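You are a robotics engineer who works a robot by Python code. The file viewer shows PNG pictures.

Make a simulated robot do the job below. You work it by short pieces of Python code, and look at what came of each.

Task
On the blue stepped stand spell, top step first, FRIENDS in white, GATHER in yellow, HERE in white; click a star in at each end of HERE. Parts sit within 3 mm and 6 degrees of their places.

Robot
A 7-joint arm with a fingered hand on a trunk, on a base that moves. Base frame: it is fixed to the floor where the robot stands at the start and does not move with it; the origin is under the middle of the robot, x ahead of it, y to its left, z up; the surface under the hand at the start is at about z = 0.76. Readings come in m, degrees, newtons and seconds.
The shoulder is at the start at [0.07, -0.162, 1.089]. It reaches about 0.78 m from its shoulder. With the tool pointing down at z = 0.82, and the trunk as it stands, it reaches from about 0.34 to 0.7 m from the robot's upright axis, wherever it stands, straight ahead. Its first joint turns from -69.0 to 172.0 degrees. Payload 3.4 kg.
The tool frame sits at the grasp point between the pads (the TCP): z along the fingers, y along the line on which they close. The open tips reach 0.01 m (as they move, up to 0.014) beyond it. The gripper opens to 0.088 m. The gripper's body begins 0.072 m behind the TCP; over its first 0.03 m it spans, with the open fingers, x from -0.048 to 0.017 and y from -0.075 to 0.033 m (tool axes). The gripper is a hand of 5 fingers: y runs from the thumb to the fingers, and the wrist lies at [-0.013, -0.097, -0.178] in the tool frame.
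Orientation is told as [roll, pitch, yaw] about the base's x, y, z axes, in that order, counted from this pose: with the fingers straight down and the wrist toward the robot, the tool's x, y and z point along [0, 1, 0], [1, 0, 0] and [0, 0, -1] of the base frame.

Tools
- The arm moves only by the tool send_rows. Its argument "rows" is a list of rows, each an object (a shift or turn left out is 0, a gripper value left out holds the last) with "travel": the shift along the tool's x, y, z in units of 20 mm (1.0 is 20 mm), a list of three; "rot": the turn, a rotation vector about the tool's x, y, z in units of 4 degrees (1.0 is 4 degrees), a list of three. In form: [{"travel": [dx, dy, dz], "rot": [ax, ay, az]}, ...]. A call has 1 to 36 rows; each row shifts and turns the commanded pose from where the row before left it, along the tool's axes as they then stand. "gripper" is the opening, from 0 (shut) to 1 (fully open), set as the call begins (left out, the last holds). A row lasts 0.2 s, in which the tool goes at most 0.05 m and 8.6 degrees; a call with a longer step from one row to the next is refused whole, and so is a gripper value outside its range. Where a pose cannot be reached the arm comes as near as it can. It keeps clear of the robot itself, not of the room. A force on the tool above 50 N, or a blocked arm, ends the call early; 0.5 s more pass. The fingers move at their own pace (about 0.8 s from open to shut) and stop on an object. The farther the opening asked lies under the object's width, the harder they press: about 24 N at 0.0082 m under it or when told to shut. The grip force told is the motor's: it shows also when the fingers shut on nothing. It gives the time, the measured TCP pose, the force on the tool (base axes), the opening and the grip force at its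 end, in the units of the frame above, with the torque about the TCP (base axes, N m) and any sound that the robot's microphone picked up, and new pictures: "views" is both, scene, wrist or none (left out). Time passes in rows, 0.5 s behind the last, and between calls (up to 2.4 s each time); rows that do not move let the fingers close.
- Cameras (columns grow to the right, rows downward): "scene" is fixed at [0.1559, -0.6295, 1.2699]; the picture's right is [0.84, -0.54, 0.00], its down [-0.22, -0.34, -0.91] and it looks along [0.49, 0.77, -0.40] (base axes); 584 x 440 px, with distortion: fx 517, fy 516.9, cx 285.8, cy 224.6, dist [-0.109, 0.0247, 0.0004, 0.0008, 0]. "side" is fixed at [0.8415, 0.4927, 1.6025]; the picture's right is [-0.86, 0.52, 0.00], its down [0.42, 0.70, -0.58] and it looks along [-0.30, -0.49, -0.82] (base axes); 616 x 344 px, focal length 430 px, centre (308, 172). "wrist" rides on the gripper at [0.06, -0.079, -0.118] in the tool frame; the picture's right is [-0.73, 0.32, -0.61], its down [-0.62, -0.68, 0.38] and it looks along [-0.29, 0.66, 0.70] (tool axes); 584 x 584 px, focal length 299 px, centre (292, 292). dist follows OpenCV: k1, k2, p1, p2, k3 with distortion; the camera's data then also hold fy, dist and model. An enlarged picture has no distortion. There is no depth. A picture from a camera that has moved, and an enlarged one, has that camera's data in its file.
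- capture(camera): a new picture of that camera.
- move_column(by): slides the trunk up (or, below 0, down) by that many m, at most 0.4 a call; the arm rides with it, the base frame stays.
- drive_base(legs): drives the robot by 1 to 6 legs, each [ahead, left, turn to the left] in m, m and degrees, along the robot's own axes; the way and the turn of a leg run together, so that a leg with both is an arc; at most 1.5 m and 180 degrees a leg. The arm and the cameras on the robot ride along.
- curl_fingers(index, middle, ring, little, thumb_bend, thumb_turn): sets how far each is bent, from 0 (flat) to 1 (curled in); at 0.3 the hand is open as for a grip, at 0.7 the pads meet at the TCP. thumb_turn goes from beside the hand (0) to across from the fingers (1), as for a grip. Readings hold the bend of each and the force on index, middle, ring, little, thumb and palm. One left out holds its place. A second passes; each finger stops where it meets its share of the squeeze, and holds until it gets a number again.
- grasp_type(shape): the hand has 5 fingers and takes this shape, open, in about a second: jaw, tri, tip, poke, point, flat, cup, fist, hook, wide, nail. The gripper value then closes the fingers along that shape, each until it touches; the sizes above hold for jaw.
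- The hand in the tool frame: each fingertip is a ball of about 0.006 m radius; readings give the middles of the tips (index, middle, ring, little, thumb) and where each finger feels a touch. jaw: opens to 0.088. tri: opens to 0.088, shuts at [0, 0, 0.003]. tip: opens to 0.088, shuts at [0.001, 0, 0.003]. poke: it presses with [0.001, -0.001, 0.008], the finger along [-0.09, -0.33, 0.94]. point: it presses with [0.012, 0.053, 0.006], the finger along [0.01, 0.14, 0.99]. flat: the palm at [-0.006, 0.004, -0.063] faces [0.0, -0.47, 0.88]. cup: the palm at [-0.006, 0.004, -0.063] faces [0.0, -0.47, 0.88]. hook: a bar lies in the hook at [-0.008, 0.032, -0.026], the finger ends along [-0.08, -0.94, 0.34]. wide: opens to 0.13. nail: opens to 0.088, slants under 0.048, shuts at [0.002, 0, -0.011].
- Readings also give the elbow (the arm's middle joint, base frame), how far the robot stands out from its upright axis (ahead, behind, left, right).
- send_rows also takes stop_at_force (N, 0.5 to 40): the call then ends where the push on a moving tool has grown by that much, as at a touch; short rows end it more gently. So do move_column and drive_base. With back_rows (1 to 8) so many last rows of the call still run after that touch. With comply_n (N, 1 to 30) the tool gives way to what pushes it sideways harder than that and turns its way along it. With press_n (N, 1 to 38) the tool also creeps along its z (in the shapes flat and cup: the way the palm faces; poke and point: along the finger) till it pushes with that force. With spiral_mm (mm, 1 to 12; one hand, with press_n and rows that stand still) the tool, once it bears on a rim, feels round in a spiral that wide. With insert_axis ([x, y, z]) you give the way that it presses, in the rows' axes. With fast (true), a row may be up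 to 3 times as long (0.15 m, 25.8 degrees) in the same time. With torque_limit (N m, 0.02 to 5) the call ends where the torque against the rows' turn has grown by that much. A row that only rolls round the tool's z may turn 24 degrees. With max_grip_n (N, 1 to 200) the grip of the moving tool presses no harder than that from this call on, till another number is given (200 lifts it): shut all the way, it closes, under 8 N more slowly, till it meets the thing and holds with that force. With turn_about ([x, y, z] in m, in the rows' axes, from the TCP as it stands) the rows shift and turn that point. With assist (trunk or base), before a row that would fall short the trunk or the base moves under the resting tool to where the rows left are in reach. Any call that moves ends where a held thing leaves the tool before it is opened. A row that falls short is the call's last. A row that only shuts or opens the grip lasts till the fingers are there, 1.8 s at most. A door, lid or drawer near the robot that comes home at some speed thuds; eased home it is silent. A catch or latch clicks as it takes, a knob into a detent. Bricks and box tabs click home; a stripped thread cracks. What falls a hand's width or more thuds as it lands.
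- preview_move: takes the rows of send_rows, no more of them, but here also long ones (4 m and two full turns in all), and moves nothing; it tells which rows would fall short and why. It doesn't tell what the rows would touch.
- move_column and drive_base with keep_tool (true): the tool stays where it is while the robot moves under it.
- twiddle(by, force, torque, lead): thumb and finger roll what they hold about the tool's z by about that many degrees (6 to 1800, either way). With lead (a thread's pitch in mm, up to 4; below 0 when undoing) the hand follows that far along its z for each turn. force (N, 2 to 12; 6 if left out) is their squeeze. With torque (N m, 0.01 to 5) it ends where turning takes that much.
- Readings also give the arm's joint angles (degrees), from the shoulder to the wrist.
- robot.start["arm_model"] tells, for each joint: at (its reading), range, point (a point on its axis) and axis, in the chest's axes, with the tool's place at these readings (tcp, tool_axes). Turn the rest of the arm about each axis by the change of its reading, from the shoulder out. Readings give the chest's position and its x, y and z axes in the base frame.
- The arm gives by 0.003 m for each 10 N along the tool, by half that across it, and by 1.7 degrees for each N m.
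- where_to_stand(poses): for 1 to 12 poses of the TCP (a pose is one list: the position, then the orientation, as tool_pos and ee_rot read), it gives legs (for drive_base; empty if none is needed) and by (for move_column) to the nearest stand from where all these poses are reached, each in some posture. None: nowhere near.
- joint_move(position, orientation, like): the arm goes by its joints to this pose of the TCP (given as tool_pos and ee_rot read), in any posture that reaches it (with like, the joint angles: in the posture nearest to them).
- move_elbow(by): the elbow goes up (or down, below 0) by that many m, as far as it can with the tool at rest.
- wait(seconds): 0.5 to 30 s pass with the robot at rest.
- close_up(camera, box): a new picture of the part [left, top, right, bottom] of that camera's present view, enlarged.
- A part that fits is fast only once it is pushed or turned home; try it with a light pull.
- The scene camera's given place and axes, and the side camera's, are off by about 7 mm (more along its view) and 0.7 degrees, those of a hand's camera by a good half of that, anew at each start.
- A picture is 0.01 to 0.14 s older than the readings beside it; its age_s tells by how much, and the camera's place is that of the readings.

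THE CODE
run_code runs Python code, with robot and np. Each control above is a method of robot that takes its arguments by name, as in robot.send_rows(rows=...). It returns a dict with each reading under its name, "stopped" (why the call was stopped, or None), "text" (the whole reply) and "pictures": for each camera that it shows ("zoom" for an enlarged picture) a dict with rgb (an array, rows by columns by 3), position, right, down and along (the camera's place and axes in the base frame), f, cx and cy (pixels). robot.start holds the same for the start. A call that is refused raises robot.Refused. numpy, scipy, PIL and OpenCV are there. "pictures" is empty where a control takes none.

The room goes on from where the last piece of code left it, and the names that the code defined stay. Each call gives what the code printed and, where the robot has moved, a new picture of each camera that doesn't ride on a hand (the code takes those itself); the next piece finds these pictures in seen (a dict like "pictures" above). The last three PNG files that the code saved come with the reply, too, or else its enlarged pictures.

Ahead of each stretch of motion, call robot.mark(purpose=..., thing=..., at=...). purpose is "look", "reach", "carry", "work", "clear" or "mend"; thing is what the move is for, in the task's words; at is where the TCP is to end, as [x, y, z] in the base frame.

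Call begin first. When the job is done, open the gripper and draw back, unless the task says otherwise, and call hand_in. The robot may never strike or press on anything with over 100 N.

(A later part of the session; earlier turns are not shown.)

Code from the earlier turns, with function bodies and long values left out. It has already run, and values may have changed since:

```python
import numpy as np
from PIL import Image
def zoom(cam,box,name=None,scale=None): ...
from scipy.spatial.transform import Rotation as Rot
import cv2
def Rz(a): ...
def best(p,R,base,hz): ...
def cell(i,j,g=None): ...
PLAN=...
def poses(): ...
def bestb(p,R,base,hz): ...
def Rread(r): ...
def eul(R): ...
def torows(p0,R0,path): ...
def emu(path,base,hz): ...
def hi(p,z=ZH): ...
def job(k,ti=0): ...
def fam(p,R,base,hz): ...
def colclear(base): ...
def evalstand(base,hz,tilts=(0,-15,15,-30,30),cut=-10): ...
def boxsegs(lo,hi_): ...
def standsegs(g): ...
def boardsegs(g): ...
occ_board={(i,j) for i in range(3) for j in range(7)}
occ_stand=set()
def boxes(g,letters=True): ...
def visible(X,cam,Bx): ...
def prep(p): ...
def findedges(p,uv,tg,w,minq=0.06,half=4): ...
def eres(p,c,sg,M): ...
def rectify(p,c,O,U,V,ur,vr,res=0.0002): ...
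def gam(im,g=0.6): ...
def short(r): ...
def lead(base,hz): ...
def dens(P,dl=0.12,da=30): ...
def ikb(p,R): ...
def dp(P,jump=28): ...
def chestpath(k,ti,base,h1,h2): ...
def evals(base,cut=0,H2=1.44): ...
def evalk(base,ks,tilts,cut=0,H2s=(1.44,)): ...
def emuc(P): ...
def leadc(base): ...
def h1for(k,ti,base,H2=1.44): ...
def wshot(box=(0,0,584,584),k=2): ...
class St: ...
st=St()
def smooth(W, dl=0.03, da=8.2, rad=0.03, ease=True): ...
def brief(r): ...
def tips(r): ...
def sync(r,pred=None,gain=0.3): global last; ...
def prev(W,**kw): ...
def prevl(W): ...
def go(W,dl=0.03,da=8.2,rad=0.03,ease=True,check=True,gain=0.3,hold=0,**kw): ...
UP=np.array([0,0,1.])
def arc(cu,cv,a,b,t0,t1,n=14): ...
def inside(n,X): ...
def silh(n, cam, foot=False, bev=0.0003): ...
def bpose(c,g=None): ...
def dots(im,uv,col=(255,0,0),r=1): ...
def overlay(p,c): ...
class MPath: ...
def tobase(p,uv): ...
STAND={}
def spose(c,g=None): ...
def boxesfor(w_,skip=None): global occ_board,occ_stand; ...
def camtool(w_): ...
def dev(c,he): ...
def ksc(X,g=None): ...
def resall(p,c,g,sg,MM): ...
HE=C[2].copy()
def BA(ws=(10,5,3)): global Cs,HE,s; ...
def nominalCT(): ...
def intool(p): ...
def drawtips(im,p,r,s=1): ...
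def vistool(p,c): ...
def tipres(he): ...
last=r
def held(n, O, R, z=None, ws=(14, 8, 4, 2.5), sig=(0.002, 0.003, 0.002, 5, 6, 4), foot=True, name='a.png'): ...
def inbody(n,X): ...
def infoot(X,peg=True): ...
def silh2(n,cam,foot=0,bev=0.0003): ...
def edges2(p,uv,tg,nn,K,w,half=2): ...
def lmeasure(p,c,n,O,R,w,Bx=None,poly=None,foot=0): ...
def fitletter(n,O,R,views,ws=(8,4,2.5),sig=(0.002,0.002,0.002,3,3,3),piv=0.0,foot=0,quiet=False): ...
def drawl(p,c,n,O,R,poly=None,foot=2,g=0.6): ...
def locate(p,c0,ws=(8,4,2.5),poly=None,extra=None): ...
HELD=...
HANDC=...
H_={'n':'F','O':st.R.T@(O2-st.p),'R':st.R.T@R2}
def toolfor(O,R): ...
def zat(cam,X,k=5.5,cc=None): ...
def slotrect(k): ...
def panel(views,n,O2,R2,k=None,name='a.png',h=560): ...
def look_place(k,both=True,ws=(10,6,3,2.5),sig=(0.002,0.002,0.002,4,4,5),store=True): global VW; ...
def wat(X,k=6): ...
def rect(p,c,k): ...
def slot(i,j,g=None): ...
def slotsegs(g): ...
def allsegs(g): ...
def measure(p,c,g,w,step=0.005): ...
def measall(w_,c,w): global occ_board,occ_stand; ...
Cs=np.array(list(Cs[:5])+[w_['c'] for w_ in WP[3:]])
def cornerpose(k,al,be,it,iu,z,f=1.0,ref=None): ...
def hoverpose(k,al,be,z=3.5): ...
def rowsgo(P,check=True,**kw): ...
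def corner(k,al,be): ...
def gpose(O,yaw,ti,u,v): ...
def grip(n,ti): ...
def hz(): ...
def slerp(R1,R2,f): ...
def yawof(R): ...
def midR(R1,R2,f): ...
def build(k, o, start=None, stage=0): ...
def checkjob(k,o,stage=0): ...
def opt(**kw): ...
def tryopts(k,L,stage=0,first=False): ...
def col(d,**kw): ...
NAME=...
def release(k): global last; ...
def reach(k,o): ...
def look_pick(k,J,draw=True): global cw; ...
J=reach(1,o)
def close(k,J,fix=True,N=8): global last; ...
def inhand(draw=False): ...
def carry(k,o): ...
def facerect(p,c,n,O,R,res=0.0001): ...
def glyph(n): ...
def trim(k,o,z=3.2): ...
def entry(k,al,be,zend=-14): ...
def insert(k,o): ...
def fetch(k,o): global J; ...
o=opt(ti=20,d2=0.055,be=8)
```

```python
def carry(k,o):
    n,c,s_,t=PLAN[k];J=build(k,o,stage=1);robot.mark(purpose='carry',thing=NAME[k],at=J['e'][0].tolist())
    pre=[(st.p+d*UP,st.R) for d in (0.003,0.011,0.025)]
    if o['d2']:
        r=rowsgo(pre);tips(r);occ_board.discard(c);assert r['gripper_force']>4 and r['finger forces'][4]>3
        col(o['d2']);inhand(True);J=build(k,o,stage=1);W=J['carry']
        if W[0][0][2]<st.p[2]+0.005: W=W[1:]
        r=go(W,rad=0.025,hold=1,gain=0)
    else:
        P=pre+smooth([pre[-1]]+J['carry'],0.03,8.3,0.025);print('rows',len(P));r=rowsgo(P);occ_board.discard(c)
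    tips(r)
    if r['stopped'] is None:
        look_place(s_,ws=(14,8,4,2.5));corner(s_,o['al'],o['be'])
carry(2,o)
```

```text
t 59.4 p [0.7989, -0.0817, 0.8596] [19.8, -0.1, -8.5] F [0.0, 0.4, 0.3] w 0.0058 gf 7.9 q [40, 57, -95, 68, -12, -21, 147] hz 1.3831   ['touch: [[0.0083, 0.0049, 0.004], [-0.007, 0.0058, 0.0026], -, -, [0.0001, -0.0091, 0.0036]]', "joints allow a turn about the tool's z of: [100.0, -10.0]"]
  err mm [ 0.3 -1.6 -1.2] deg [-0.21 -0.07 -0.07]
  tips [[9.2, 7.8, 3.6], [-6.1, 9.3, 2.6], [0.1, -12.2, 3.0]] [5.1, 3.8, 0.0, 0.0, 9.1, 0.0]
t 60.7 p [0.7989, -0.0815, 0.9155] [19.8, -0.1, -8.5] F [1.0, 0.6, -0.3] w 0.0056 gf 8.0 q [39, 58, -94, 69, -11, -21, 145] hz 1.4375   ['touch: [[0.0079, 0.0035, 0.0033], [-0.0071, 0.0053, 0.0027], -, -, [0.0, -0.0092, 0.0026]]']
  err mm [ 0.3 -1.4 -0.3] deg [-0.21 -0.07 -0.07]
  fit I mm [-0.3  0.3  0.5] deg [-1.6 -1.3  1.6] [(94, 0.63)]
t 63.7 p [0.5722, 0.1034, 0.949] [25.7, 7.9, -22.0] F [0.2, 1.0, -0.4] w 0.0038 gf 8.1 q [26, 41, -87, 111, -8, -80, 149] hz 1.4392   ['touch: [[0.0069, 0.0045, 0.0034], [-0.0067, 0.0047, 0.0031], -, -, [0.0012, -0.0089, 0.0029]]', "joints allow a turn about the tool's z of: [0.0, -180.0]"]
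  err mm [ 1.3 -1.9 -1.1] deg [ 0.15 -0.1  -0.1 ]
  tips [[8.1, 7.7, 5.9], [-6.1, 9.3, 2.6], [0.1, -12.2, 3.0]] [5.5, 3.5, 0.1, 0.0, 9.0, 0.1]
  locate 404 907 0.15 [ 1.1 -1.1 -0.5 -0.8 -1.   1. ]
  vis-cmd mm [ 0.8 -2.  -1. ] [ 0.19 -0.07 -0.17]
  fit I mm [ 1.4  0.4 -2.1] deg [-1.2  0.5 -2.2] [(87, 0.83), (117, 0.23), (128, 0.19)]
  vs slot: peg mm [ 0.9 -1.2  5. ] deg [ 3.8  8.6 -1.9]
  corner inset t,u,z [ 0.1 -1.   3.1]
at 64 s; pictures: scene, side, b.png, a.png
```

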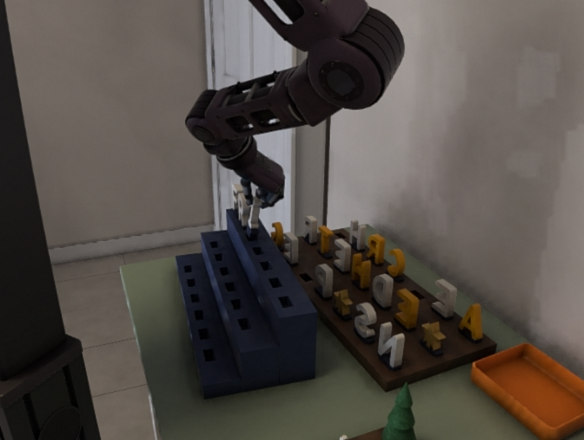

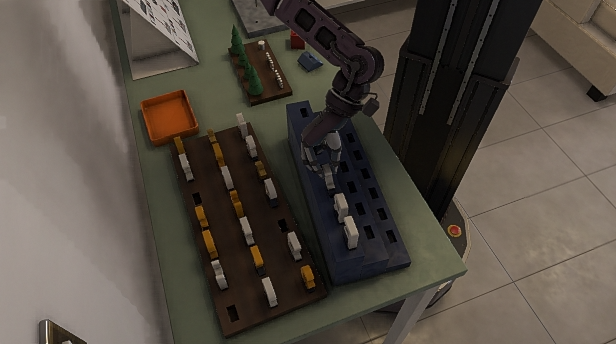

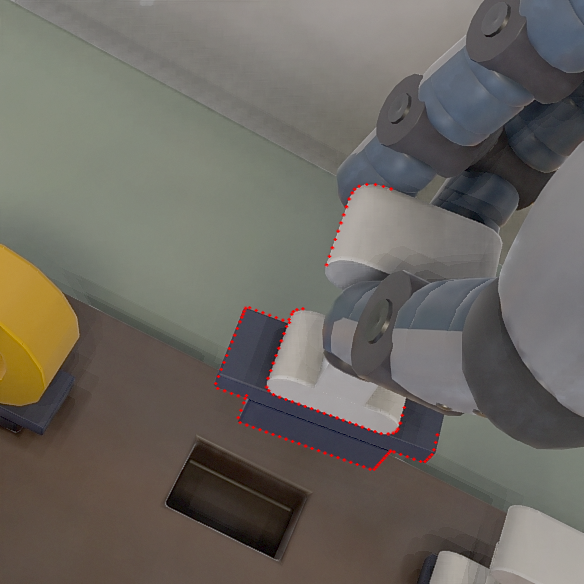

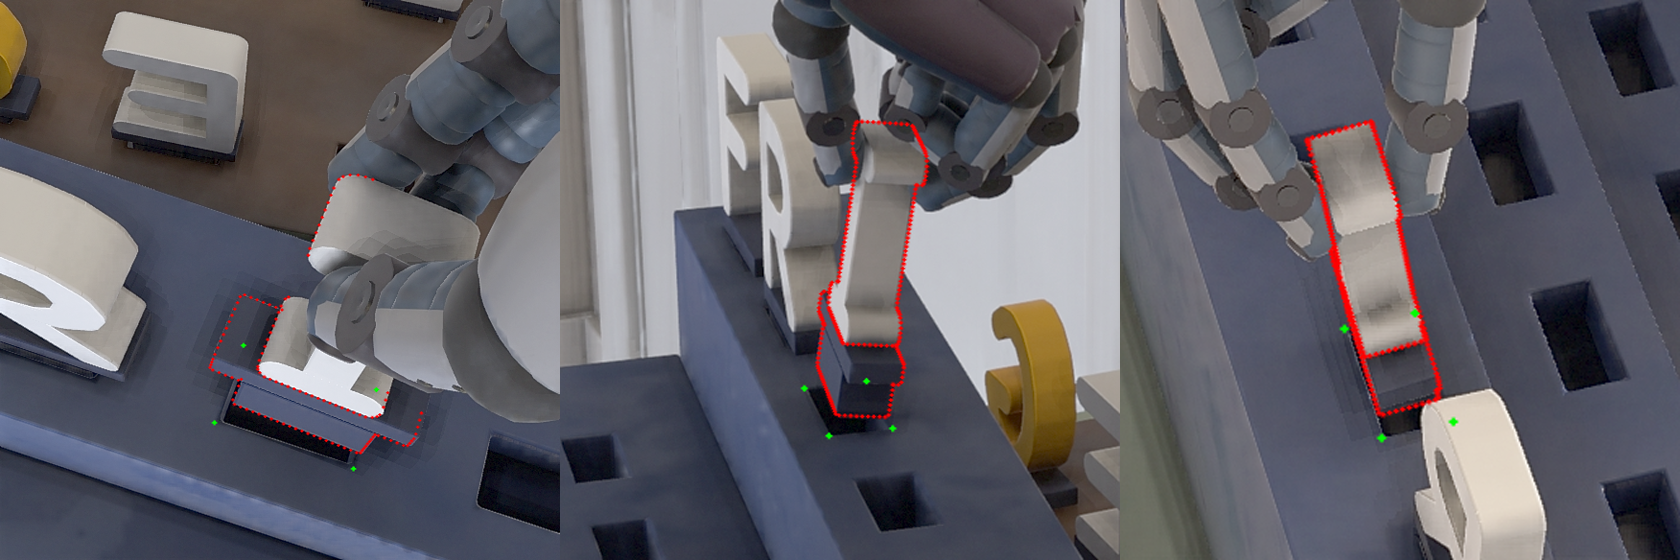

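```python
def inhand(draw=False):
    z=zoom('wrist',[165,275,335,445]);q=intool(z)
    O2,R2=fitletter(H_['n'],H_['O'],H_['R'],[(q,None,None,HANDC)],(14,8,4,2.5),(0.0008,0.0015,0.0001,4,4,5),0.055,1)
    H_.update(O=O2,R=R2)
ok=insert(2,o)
```

```text
t 66.7 p [0.5624, 0.1129, 0.9321] [22.5, -0.8, -20.1] F [1.0, -0.6, 1.9] w 0.0047 gf 8.0 q [1, 29, -57, 105, -27, -78, 124] hz 1.4382   ['touch: [[0.0071, 0.0042, 0.0039], [-0.0071, 0.0067, 0.0031], -, -, [0.0008, -0.0098, 0.0032]]', "joints allow a turn about the tool's z of: [40.0, -100.0]"]
  err mm [-0.4  0.7  1. ] deg [-0.08  0.18  0.21]
  tips [[6.6, 7.9, 4.1], [-6.1, 9.3, 2.6], [0.1, -12.2, 3.0]] [5.7, 3.6, 0.1, 0.1, 8.7, 0.0]
  locate 335 795 0.18 [ 0.2 -0.2 -0.2 -1.1  0.8 -1.4]
  vis-cmd mm [-0.8  1.1  1.1] [-0.19  0.14  0.04]
  fit I mm [ 0.3 -0.4  0.1] deg [ 0.3 -0.8  1.5] [(88, 0.36), (138, 0.23), (94, 0.12)]
  vs slot: peg mm [  0.    0.5 -12.7] deg [ 0.  -0.7  1.5]
  seated [-0.1  0.5 -0.7]
at 67 s; pictures: scene, side, a.png
```

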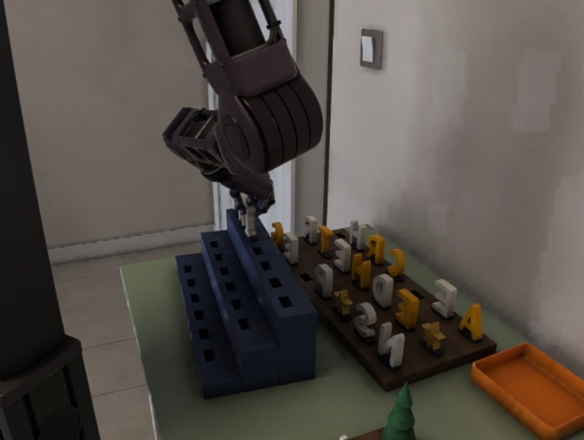

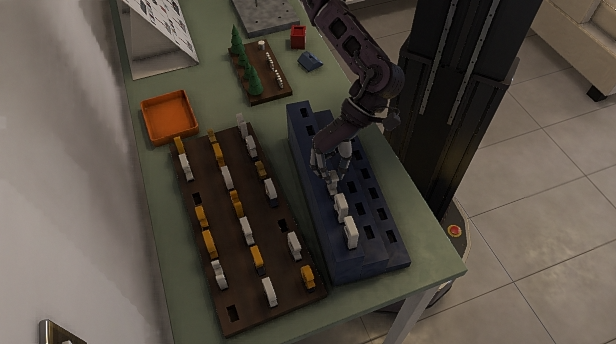

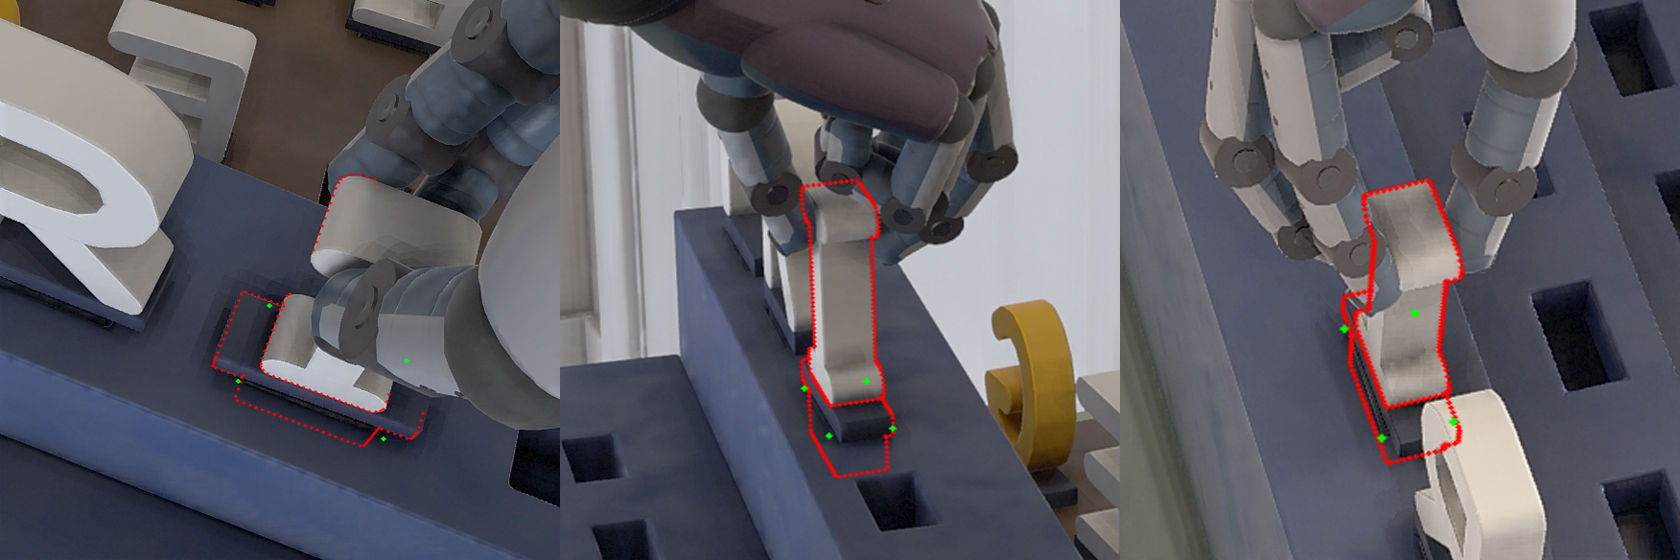

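```python
def choose(k,L=None):
    t=PLAN[k][3];up_=max(0,1.44-hz())
    if L is None:
        L=[]
        for d1 in (0,-0.06,-0.11):
            if hz()+d1<1.26: continue
            for d2 in sorted({0,round(min(0.11,up_-d1),3) if up_-d1>0.02 else 0}):
                for ti in ((0,12) if t else (20,28)):
                    for ex in (({},dict(fc=0.3,sh=np.array([0.04,0.02,0])),dict(al=-5)) if t else ({},)):
                        L.append(dict(ti=ti,d1=d1,d2=d2,be=-8 if t else 8,**ex))
    return tryopts(k,L,first=True)
o=choose(3)
if o: release(2);fetch(3,o)
```

```text
{'ti': 0, 'd1': 0, 'd2': 0, 'be': -8} OK
  released w 0.0349 F [0.6, -0.6, 0.2]
t 73.8 p [0.7894, -0.1517, 0.8372] [0.0, 0.0, -8.4] F [-1.0, 0.1, -0.9] w 0.0349 gf 0.0 q [14, 37, -34, 42, 8, -22, 68] hz 1.4392   ["joints allow a turn about the tool's z of: [50.0, -20.0]"]
  err mm [1.7 1.6 0.1] deg [0.   0.   0.03]
  locate 47 162 0.28 [-0.2 -1.2 -1.7 -0.1 -2.2  2.7]
  vis-cmd mm [0.3 0.8 1.6] [ 0.25 -0.18 -0.02]
  off grasp (t,left,up) mm [0.7 1.6 1.6]
t 75.2 p [0.7884, -0.1546, 0.8354] [-0.4, 0.1, -8.4] F [-0.2, 0.2, 1.0] w 0.0101 gf 6.0 q [14, 37, -34, 42, 8, -22, 68] hz 1.4392   ['mean force: [-0.16, -0.04, -0.16]', 'touch: [[0.007, 0.0043, 0.0032], -, -, -, [0.0002, -0.0095, 0.0032]]', "joints allow a turn about the tool's z of: [50.0, -20.0]"]
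  err mm [ 0.7 -1.3 -1.7] deg [-0.38  0.16  0.03]
  tips [[6.3, 8.6, 3.2], [-7.4, 9.6, 3.2], [-1.4, -16.2, 3.0]] [0.8, 0.3, 0.0, 0.0, 1.1, 0.0]
  fit E mm [-0.8  0.2  0.7] deg [-0.3  0.2 -0.5] [(137, 0.21)]
  tips on letter (u,v) [[3.6, 53.9], [-10.1, 53.9], [-4.3, 54.2]]
at 75 s; pictures: scene, side, a.png
```

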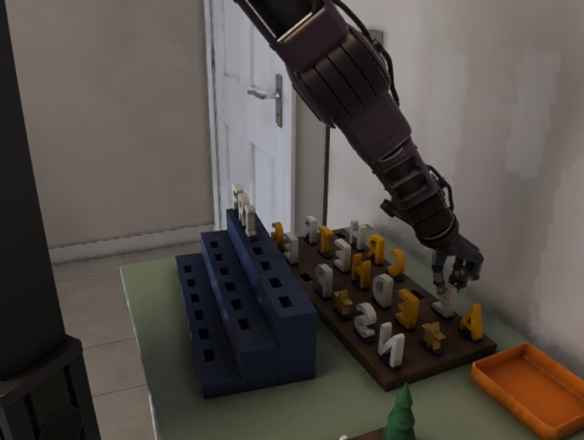

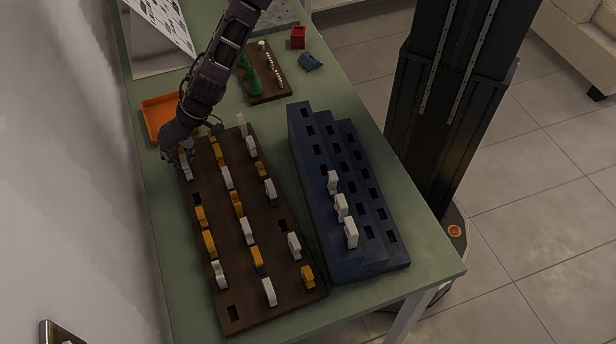

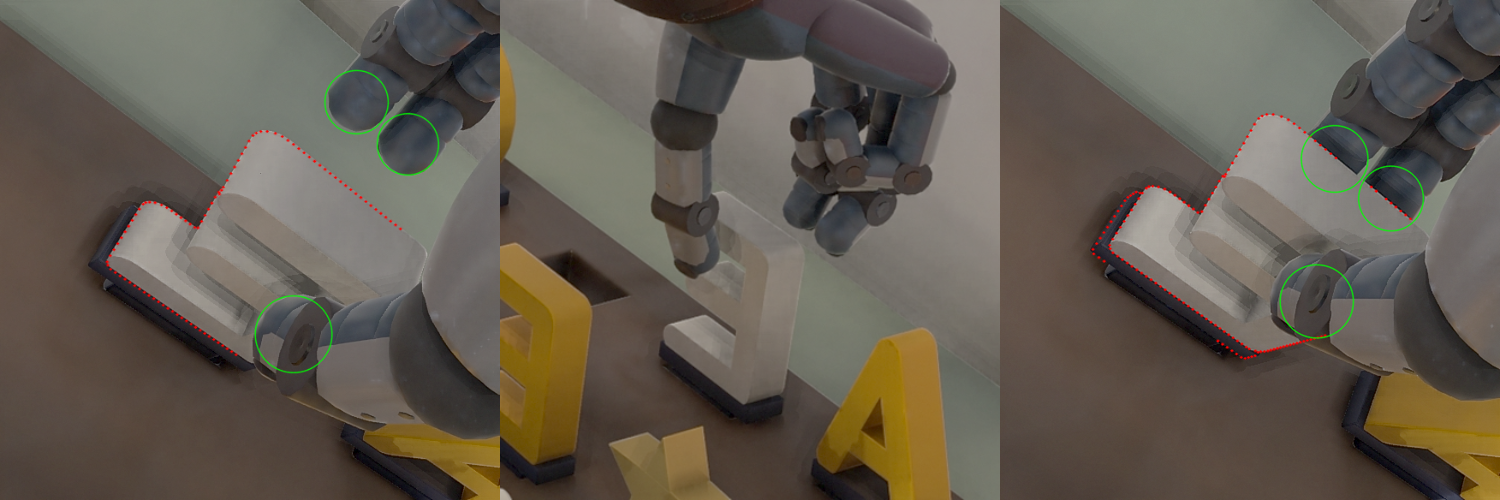

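```python
def offby(k,o):
    s_=PLAN[k][2];O2=st.p+st.R@H_['O'];R2=st.R@H_['R'];Ot,Rt=cornerpose(s_,o['al'],o['be'],1.4,1.6,3)
    pe=lambda O,R:O-0.012*R[:,2]
    d=(pe(O2,R2)-pe(Ot,Rt))*1000;return np.linalg.norm(d[:2]),d[2],np.degrees(Rot.from_matrix(Rt.T@R2).magnitude())
def preyaw(k,deg=4.5):
    Rn=st.R.T@bpose(PLAN[k][1])[1];cur=Rot.from_matrix(Rn.T@H_['R']).as_rotvec(degrees=True)[2]
    pv=H_['O']+H_['R']@[0,0,0.055];H_['R']=H_['R']@Rz(deg-cur);H_['O']=pv-H_['R']@[0,0,0.055]
def deliver(k,o):
    if not o['d2']: preyaw(k)
    carry(k,o)
    if last['stopped']: return False
    Image.open('a.png').resize((1260,420)).save('b.png')
    d,z,a=offby(k,o);print('  off',round(d,1),round(z,1),round(a,1))
    if d>8 or a>9 or z<-2: return False
    if d>3.8 or a>4.5: trim(k,o)
    ok=insert(k,o);Image.open('a.png').resize((1260,420)).save('a.png');return ok
ok=deliver(3,o)
```

```text
rows 27
t 81.2 p [0.5325, 0.0605, 0.9496] [-5.6, 7.5, 158.7] F [-0.4, -0.9, -0.3] w 0.0084 gf 8.7 q [53, 49, -105, 101, 88, -42, -87] hz 1.4365   ['touch: [[0.0073, 0.0053, 0.0026], [-0.0083, 0.0046, 0.003], -, -, [-0.0009, -0.0092, 0.003]]', "joints allow a turn about the tool's z of: [150.0, -130.0]"]
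  err mm [-3.2  0.9 -3.2] deg [-0.23  0.36  0.31]
  tips [[6.8, 8.5, 2.8], [-7.4, 8.0, 3.3], [-1.5, -12.6, 2.7]] [3.1, 4.0, 0.0, 0.0, 7.0, 0.1]
  locate 505 658 0.28 [-0.1  0.6 -0.8 -2.1 -1.2 -0.3]
  vis-cmd mm [ 2.5 -2.7 -0.6] [ 0.02 -0.05  0.03]
  fit E mm [-1.2  0.4  0.1] deg [-0.7 -1.  -5.8] [(131, 0.48), (177, 0.14), (110, 0.14)]
  vs slot: peg mm [ 0.3 -1.6  4.4] deg [ 4.5 -8.5 -5.9]
  corner inset t,u,z [-0.6 -0.3  2.2]
  off 2.7 -0.8 5.6
t 81.9 p [0.5339, 0.0606, 0.9513] [-5.7, 7.3, 164.0] F [0.3, 0.3, 0.1] w 0.0084 gf 7.6 q [54, 48, -105, 100, 90, -45, -92] hz 1.4365   ['touch: [[0.0069, 0.0054, 0.0024], [-0.0079, 0.0037, 0.0026], -, -, [-0.0008, -0.0086, 0.0031]]', "joints allow a turn about the tool's z of: [160.0, -130.0]"]
  err mm [-2.6  1.8  1.3] deg [-0.06  0.03 -0.29]
  locate 475 566 0.24 [-0.2  2.  -1.9 -3.6 -0.3  0.7]
  vis-cmd mm [-0.3 -0.2  1.1] [-0.09 -0.03 -0.44]
  fit E mm [ 0.1 -0.   0.1] deg [-0.   0.1  0.1] [(134, 0.44), (156, 0.15), (116, 0.23)]
  vs slot: peg mm [0.8 0.6 6.6] deg [ 4.9 -8.  -0.7]
  corner inset t,u,z [1.2 1.1 4.4]
t 84.8 p [0.5448, 0.0625, 0.9325] [-0.9, -0.6, 165.1] F [-0.3, 1.0, 0.2] w 0.0084 gf 8.1 q [51, 42, -101, 84, 106, -54, -109] hz 1.4375   ['touch: [[0.0074, 0.0043, 0.0034], [-0.0071, 0.0043, 0.0033], -, -, [-0.0009, -0.0088, 0.0033]]', "joints allow a turn about the tool's z of: [50.0, -160.0]"]
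  err mm [-1.3  1.4  1.2] deg [-0.06 -0.12  0.31]
  tips [[6.8, 7.7, 2.1], [-7.4, 8.0, 3.3], [-1.5, -12.6, 2.7]] [3.3, 4.2, 0.1, 0.0, 7.3, 0.0]
  locate 389 426 0.31 [ 0.7  1.6 -0.7 -3.7 -0.6 -0.5]
  vis-cmd mm [ 1.  -0.3  1.3] [-0.12 -0.25  0.23]
  fit E mm [ 0.4 -0.1  0.3] deg [ 0.3  1.4 -0.3] [(130, 0.68), (181, 0.21), (82, 0.46)]
  vs slot: peg mm [  0.1   0.2 -12.3] deg [ 0.2  1.2 -0.1]
  seated [ 0.3  0.2 -0.3]
at 85 s; pictures: scene, side, b.png, a.png
```

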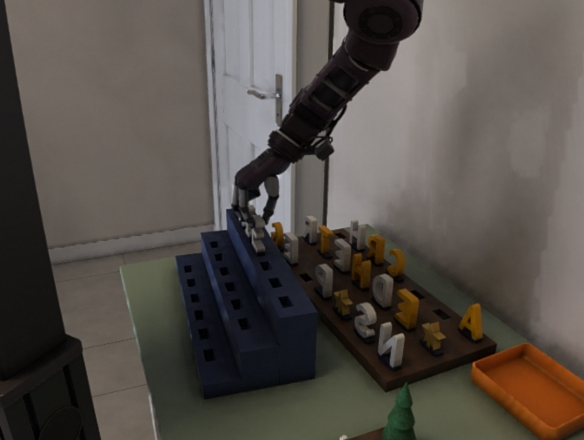

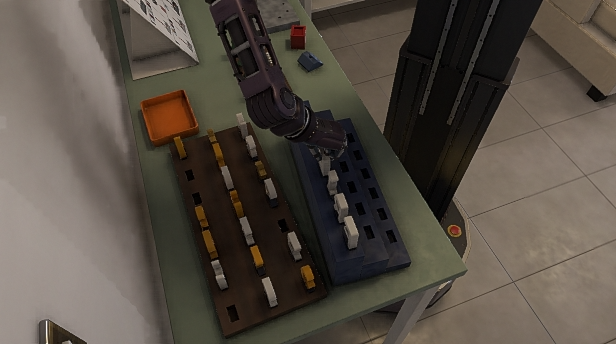

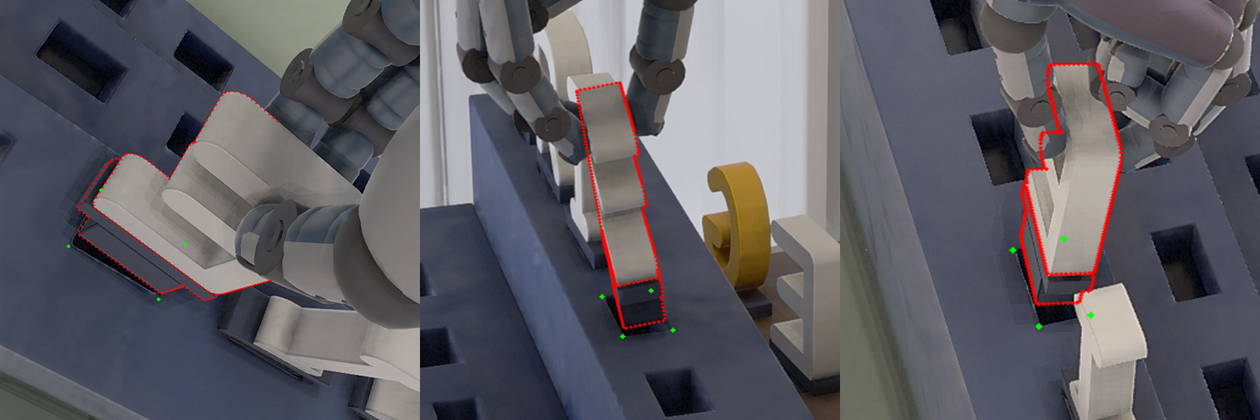

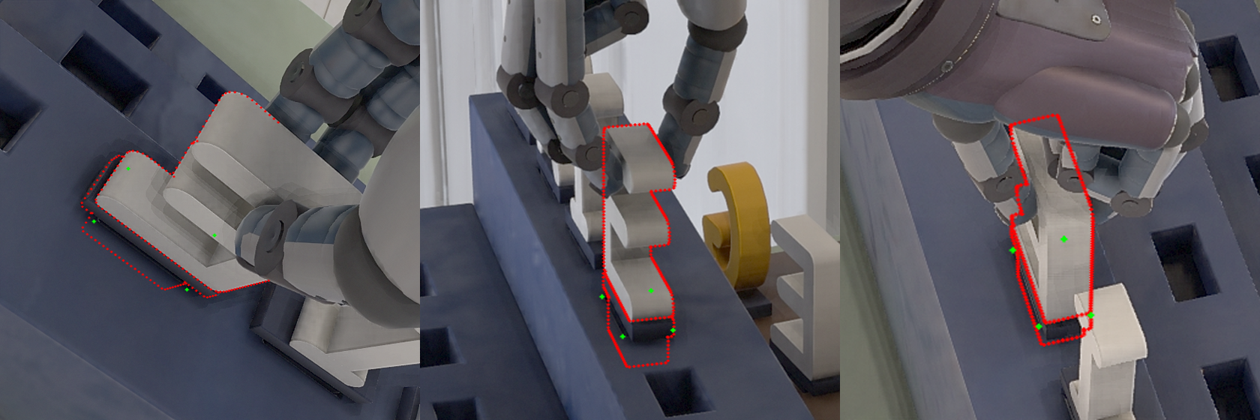

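```python
import inspect
_build=build
def build(k,o,start=None,stage=0):
    J=_build(k,o,start,stage);b=(J['b'][0]+0.002*UP,J['b'][1]);J['b']=b;J['carry'][-1]=b;return J
def deliver(k,o):
    if not o['d2']: preyaw(k,0 if o['ti']<5 else 3)
    carry(k,o)
    if last['stopped']: return False
    Image.open('a.png').resize((1260,420)).save('b.png')
    d,z,a=offby(k,o);print('  off',round(d,1),round(z,1),round(a,1))
    if d>8 or a>9 or z<-2: return False
    if d>4.5 or a>5: trim(k,o)
    ok=insert(k,o);Image.open('a.png').resize((1260,420)).save('a.png');return ok
o=choose(4)
if o: release(3);fetch(4,o)
```

```text
{'ti': 0, 'd1': 0, 'd2': 0, 'be': -8} OK
  released w 0.0329 F [0.1, 0.0, -0.5]
t 91.9 p [0.6185, -0.2038, 0.8209] [0.2, 0.2, -8.5] F [0.1, -1.0, 0.7] w 0.0329 gf 0.1 q [22, 56, -108, 74, 156, 46, -22] hz 1.4382   ["joints allow a turn about the tool's z of: [10.0, -100.0]"]
  err mm [-4.   3.1 -3.7] deg [ 0.23  0.17 -0.07]
  locate 52 162 0.19 [ 0.3 -1.6 -1.3  0.7 -0.1  1.2]
  vis-cmd mm [1.6 0.2 1.1] [-0.02 -0.13  0.03]
  off grasp (t,left,up) mm [-2.9  2.9 -2.7]
t 93.5 p [0.6222, -0.2094, 0.8234] [0.2, 0.1, -8.5] F [0.4, 0.5, -0.2] w 0.008 gf 8.6 q [22, 57, -107, 75, 156, 45, -21] hz 1.4382   ['mean force: [0.31, 0.19, 0.16]', 'touch: [[0.0074, 0.003, 0.0034], [-0.0062, 0.0048, 0.0037], -, -, [0.0002, -0.0102, 0.0025]]', "joints allow a turn about the tool's z of: [10.0, -100.0]"]
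  err mm [-0.3 -2.5 -1.2] deg [ 0.21  0.07 -0.07]
  tips [[7.3, 7.4, 4.0], [-8.5, 9.1, 2.9], [0.0, -14.0, 1.9]] [5.5, 2.4, 0.0, 0.0, 7.6, 0.1]
  fit N mm [ 0.5 -1.4 -0.1] deg [0.  0.8 5.8] [(144, 0.41)]
  tips on letter (u,v) [[-5.7, 41.3], [-21.6, 42.4], [-10.8, 43.7]]
at 93 s; pictures: scene, side, a.png
```

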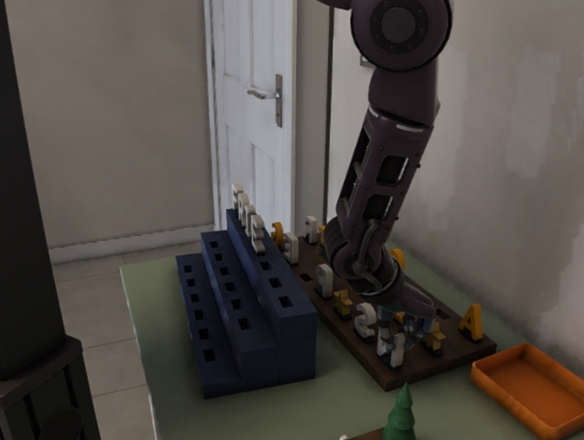

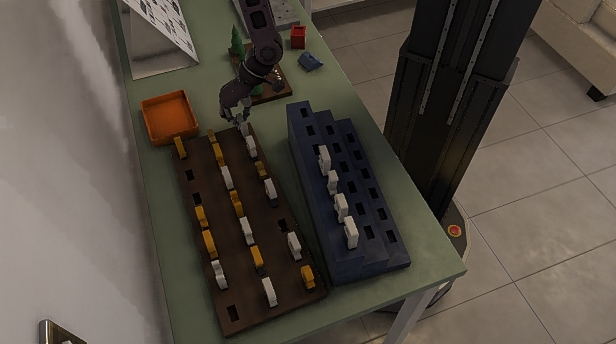

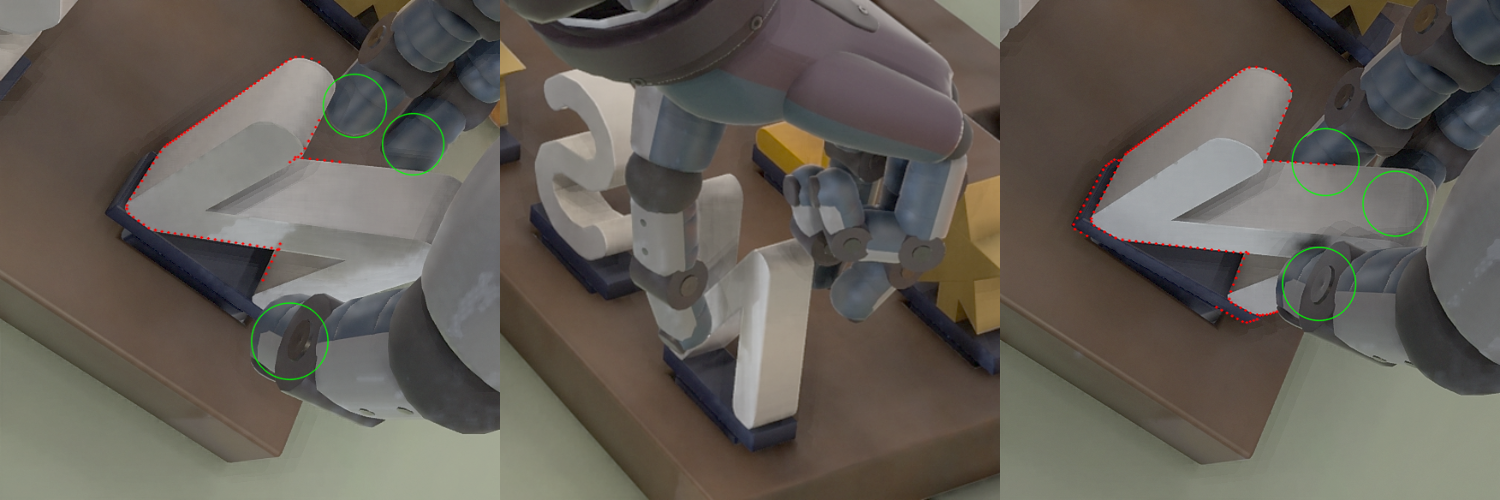

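```python
zs_=zat('scene',cell(0,6)+0.045*UP,7);zd_=zat('side',cell(0,6)+0.045*UP,7)
im=gam(zs_['rgb']).copy()
p=wshot((0,170,420,584),2);occ_board.discard((0,6));c,w_=locate(p,HE,poly=HELD);occ_board.add((0,6));v=vistool(p,c);print((v[0]-st.p)*1000)
O2,R2=fitletter('N',*bpose((0,6)),[(zoom('wrist',[165,275,335,445]),c,None,HANDC),(zs_,Cs[0],None,None),(zd_,Cs[1],None,None)],(10,6,3,2.5),(0.002,0.002,0.001,3,3,4),0,1)
for key in('fingertips',):
    tp=(v[0]+np.array(last[key])[[0,1,4]]@v[1].T-O2)@R2*1000;print(tp.round(1))
print(last['touch'])
tc=np.array([t for t in last['touch'] if t is not None and not isinstance(t,str)],float) if not isinstance(last['touch'],str) else None
if tc is not None: print(((v[0]+tc@v[1].T-O2)@R2*1000).round(1))
Image.fromarray(np.hstack([cv2.resize(im,(800,607)),cv2.resize(gam(zd_['rgb'])[:,136:480],(607,607))])).save('a.png')
```

```text
locate 38 147 0.18 [-0.1 -0.8 -0.7  0.9  1.3  0. ]
[-0.8114 -1.167   0.4218]
  fit N mm [ 0.1 -0.1 -0.1] deg [0.  0.6 5.5] [(144, 0.38), (191, 0.54), (100, 0.18)]
[[ -9.9   5.5  41.7]
 [-10.1  21.4  42.8]
 [ 12.1  10.7  44.1]]
[[0.0074, 0.003, 0.0034], [-0.0062, 0.0048, 0.0037], None, None, [0.0002, -0.0102, 0.0025]]
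[[-5.5  5.  42.4]
 [-6.  18.7 42. ]
 [ 8.3 10.9 43.4]]
at 93 s; pictures: a.png
```

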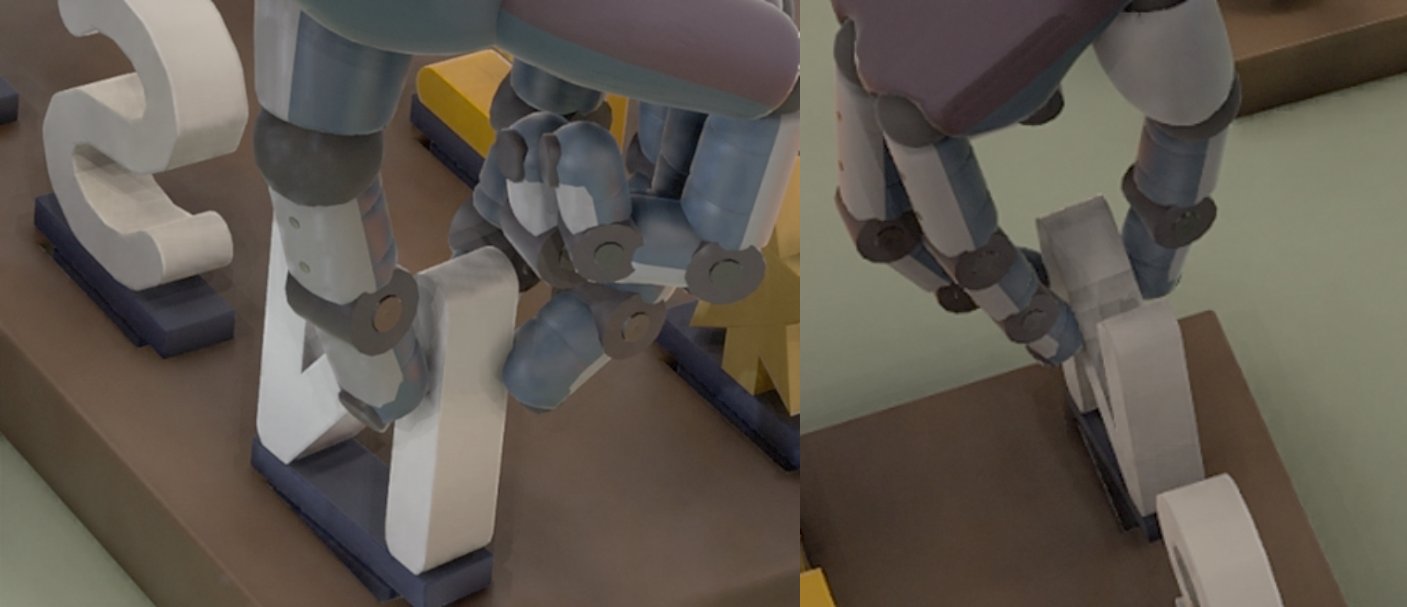

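```python
st.p,st.R=v;H_.update(O=st.R.T@(O2-st.p),R=st.R.T@R2)
def deliver(k,o):
    carry(k,o)
    if last['stopped']: return False
    Image.open('a.png').resize((1260,420)).save('b.png')
    d,z,a=offby(k,o);print('  off',round(d,1),round(z,1),round(a,1))
    if d>8 or a>9 or z<-2: return False
    if d>4.5 or a>5: trim(k,o)
    ok=insert(k,o);Image.open('a.png').resize((1260,420)).save('a.png');return ok
print(checkjob(4,o,1))
ok=deliver(4,o)
```

```text
every row is in reach
rows 28
t 99.6 p [0.527, 0.015, 0.9464] [-5.6, 7.8, 157.4] F [-0.5, -1.2, -0.1] w 0.007 gf 8.0 q [63, 52, -123, 104, 91, -30, -88] hz 1.4381   ['touch: [[0.0073, 0.0021, 0.0039], [-0.0065, 0.0045, 0.0029], -, -, [0.0009, -0.0104, 0.0029]]', "joints allow a turn about the tool's z of: [150.0, -130.0]"]
  err mm [ 2.6 -0.2  2. ] deg [0.04 0.29 0.2 ]
  tips [[6.4, 7.1, 4.3], [-8.5, 9.1, 2.9], [0.0, -14.0, 1.9]] [5.9, 2.4, 0.0, 0.0, 8.3, 0.0]
  locate 489 647 0.21 [-0.4  1.7 -1.1 -2.8  0.5 -1.3]
  vis-cmd mm [ 4.8 -2.   1.8] [-0.12  0.16  0.06]
  fit N mm [-0.5 -0.7 -0.5] deg [ 1.2 -2.8  1.2] [(150, 0.6), (118, 0.19), (118, 0.35)]
  vs slot: peg mm [ 8.8  1.2 12. ] deg [  6.  -10.7   0.9]
  corner inset t,u,z [9.7 1.6 9.2]
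  off 7.9 6.8 3.2
t 100.6 p [0.5222, 0.0173, 0.9404] [-4.0, 5.5, 156.5] F [0.7, 0.8, -1.0] w 0.0068 gf 8.2 q [61, 51, -121, 102, 97, -31, -92] hz 1.4373   ['touch: [[0.0079, 0.0027, 0.0041], [-0.0059, 0.0054, 0.0029], -, -, [0.001, -0.0102, 0.0027]]', "joints allow a turn about the tool's z of: [30.0, -130.0]"]
  err mm [-2.6  1.7  0.4] deg [-0.33 -0.08  0.28]
  locate 469 566 0.22 [-0.4  1.  -1.4 -3.5  0.4 -0.6]
  vis-cmd mm [-1.5  0.8 -0.7] [-0.31 -0.16  0.2 ]
  fit N mm [ 0.2 -0.2  0.2] deg [0.2 0.1 0.4] [(152, 0.51), (123, 0.11), (84, 0.44)]
  vs slot: peg mm [-0.4  1.2  5. ] deg [ 4.9 -8.2  0.3]
  corner inset t,u,z [0.3 1.7 2.8]
t 102.8 p [0.5218, 0.0163, 0.9359] [-4.0, 4.6, 155.8] F [0.6, 1.0, 2.8] w 0.0058 gf 8.5 q [59, 51, -120, 100, 100, -31, -95] hz 1.4373 STOP stopped in row 8: the force on the tool changed by as much as was asked; the commanded pose now lies on the row's line, as far along as the tool got ['touch: [[0.0066, 0.0025, 0.0033], [-0.0044, 0.0065, 0.0032], -, -, [0.0018, -0.0086, 0.0037]]', "joints allow a turn about the tool's z of: [30.0, -140.0]", "stopped in row 8: the force on the tool changed by as much as was asked; the commanded pose now lies on the row's line, as far along as the tool got"]
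  err mm [-10.9  -1.3  15.7] deg [ 2.7  -8.33 -0.35]
  tips [[7.0, 6.3, 3.7], [-8.5, 9.1, 2.9], [0.2, -13.8, 3.4]] [7.4, 3.0, 0.0, 0.1, 9.2, 0.1]
  locate 456 546 0.19 [ 0.8  1.5  0.3 -3.2 -0.6  0.7]
  vis-cmd mm [ 1.8 -1.6 -0.7] [-0.02 -0.13 -0.12]
  fit N mm [0.6 0.1 0.5] deg [-0.3 -1.1  6.8] [(139, 0.65), (121, 0.18), (79, 0.39)]
  vs slot: peg mm [ 1.2 -0.7  1.4] deg [ 4.2 -8.7  6.3]
  NOT SEATED [-0.6 -1.6 13.2]
at 103 s; pictures: scene, side, b.png, a.png
```

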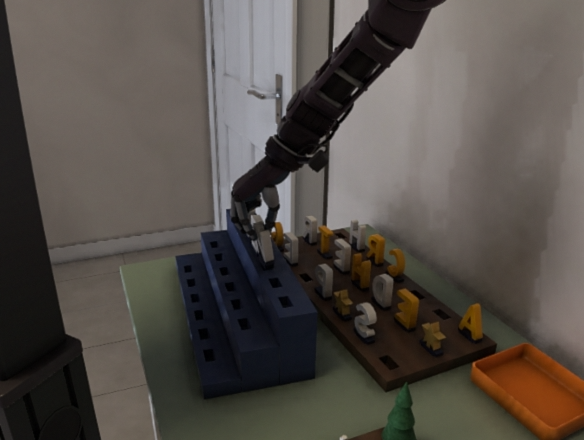

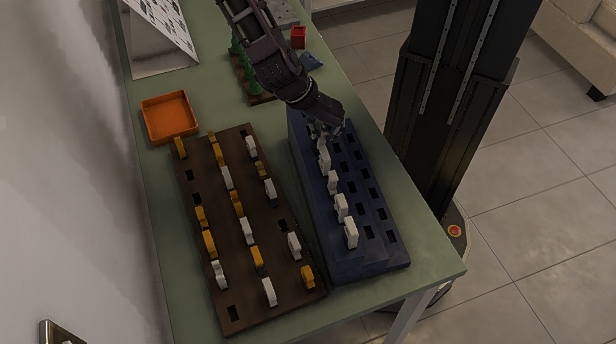

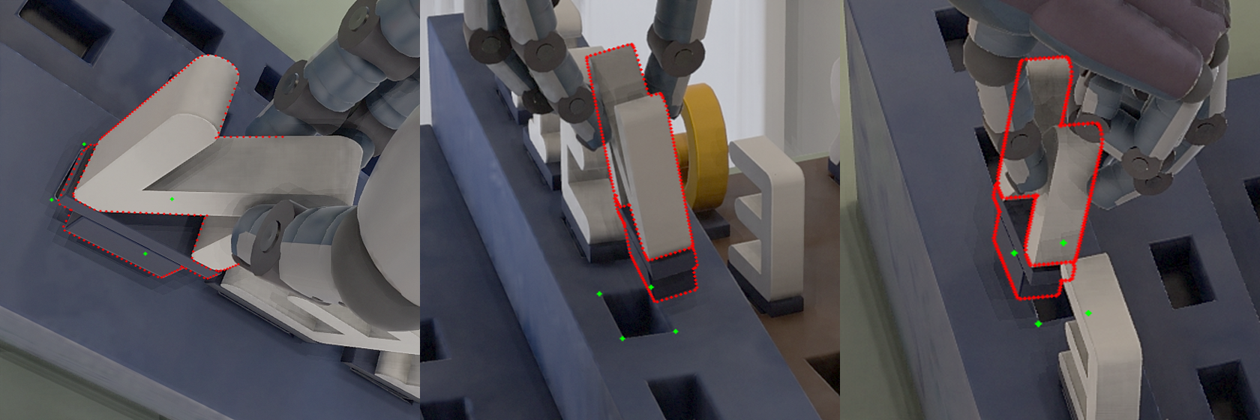

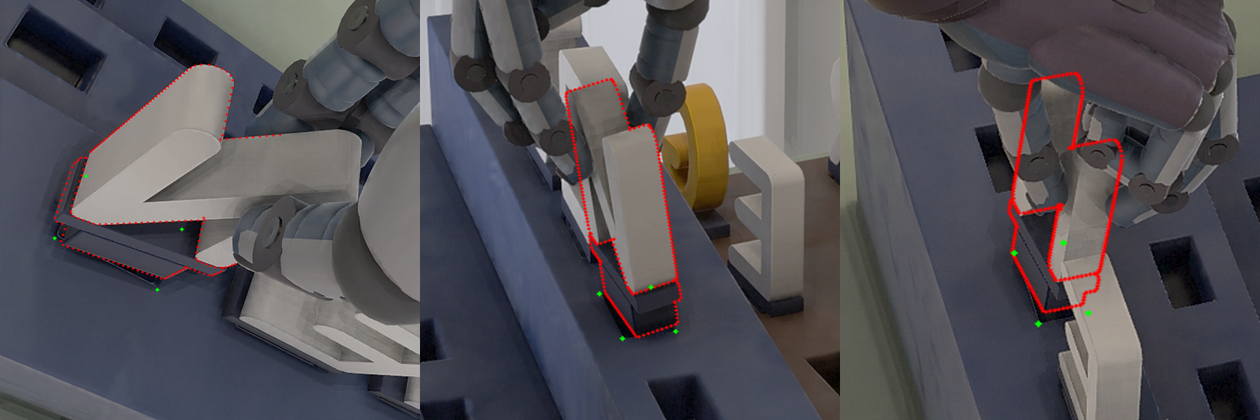

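```python
robot.mark(purpose='mend',thing='white N',at=toolfor(*spose((0,4)))[0].tolist())
o['al']=-5
r=go([(st.p+0.004*UP,st.R),hoverpose((0,4),-5,-8,3.5)],dl=0.004,da=4,rad=0,ease=False,gain=0,hold=2);tips(r)
look_place((0,4),ws=(14,8,4,2.5),store=False);corner((0,4),-5,-8);print(offby(4,o))
```

```text
t 104.3 p [0.5251, 0.0226, 0.9366] [5.4, 5.3, 150.0] F [-0.1, 0.3, -1.2] w 0.0063 gf 5.4 q [61, 47, -120, 96, 103, -37, -85] hz 1.4373   ['mean force: [0.09, 0.03, -0.17]', 'touch: [[0.0059, 0.0037, 0.0046], [-0.0041, 0.0063, 0.0044], -, -, [0.0006, -0.0097, 0.0028]]', "joints allow a turn about the tool's z of: [20.0, -140.0]"]
  err mm [-2.7 -0.6 -1. ] deg [-0.33  0.92  0.05]
  tips [[7.0, 7.4, 4.2], [-7.0, 8.6, 4.2], [0.5, -14.5, 3.0]] [5.0, 2.0, 0.0, 0.0, 5.7, 0.0]
  locate 431 534 0.22 [ 1.4  0.4 -1.9 -0.8 -0.5  0.6]
  vis-cmd mm [-0.2 -2.2 -1.7] [-0.41  0.89  0.05]
  fit N mm [ 0.2 -1.2 -0.6] deg [ 0.6  0.3 -0.1] [(137, 0.44), (121, 0.11), (45, 0.55)]
  vs slot: peg mm [ 0.5 -4.4  3.5] deg [-5.  -7.   0.4]
  corner inset t,u,z [1.  4.9 1.4]
(np.float64(3.359258441053631), np.float64(-1.7056306316282077), np.float64(1.0308381479049973))
at 104 s; pictures: scene, side, a.png
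```

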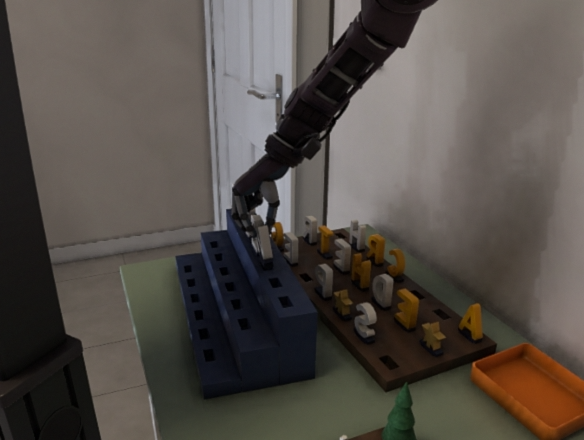

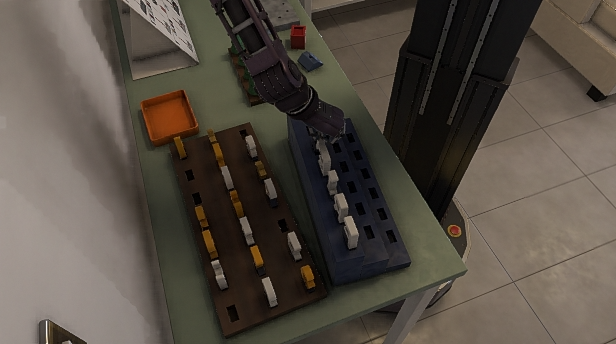

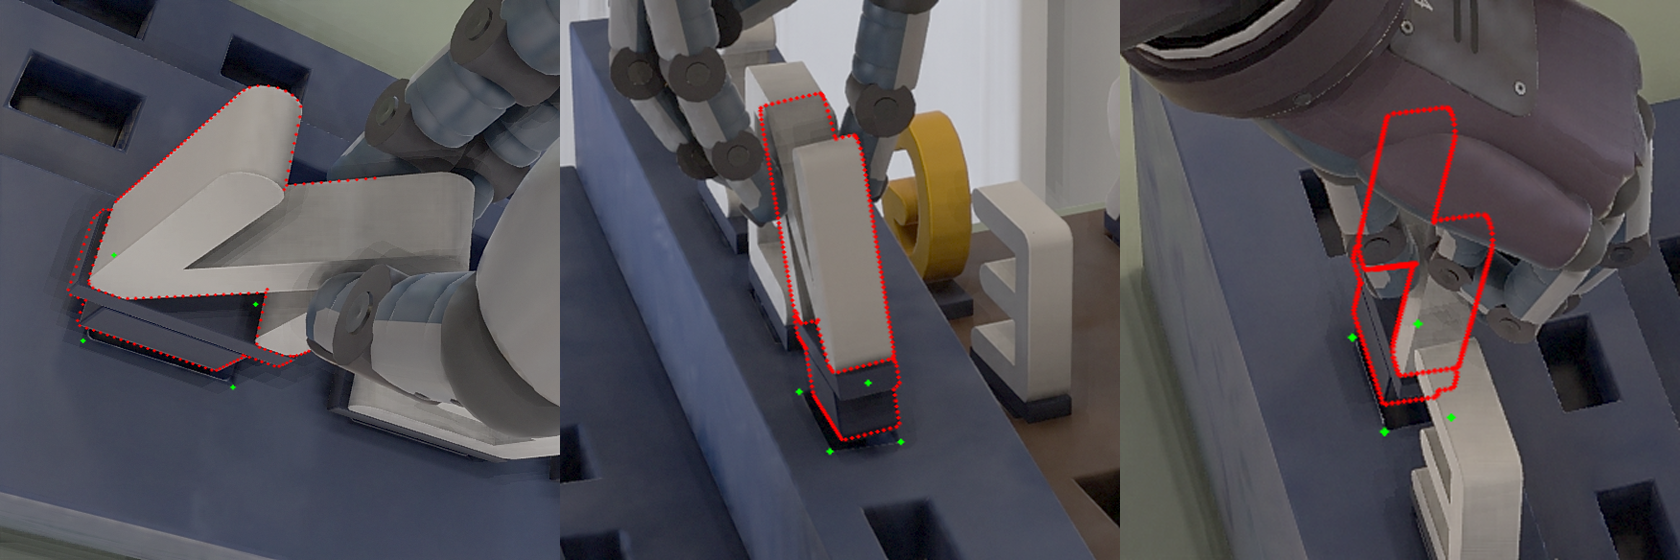

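```python
ok=insert(4,o)
```

```text
t 107.5 p [0.5302, 0.0217, 0.922] [2.0, -2.5, 149.4] F [0.0, -1.0, 4.3] w 0.0079 gf 7.9 q [52, 49, -110, 87, 117, -41, -107] hz 1.4373   ['touch: [[0.0065, 0.0038, 0.0045], [-0.0042, 0.0066, 0.0014], -, -, [0.0005, -0.009, 0.0037]]', "joints allow a turn about the tool's z of: [110.0, -170.0]"]
  err mm [-3.5  3.1  1.7] deg [ 0.14 -0.2  -0.12]
  tips [[7.0, 7.4, 4.2], [-7.8, 8.5, 2.6], [-0.3, -14.1, 2.4]] [6.1, 1.2, 0.0, 0.0, 6.9, 0.0]
  locate 370 417 0.26 [ 0.4  1.1 -1.7 -3.5 -1.5 -1.4]
  vis-cmd mm [ 2.6 -1.7 -1.3] [ 0.07 -0.15 -0.11]
  fit N mm [0.  0.2 1.6] deg [-1.5 -0.6  0.2] [(143, 0.56), (129, 0.14), (39, 0.46)]
  vs slot: peg mm [ -0.3  -0.1 -12.1] deg [-1.2 -0.9  0. ]
  seated [-0.5  0.2 -0.1]
at 107 s; pictures: scene, side, a.png
```

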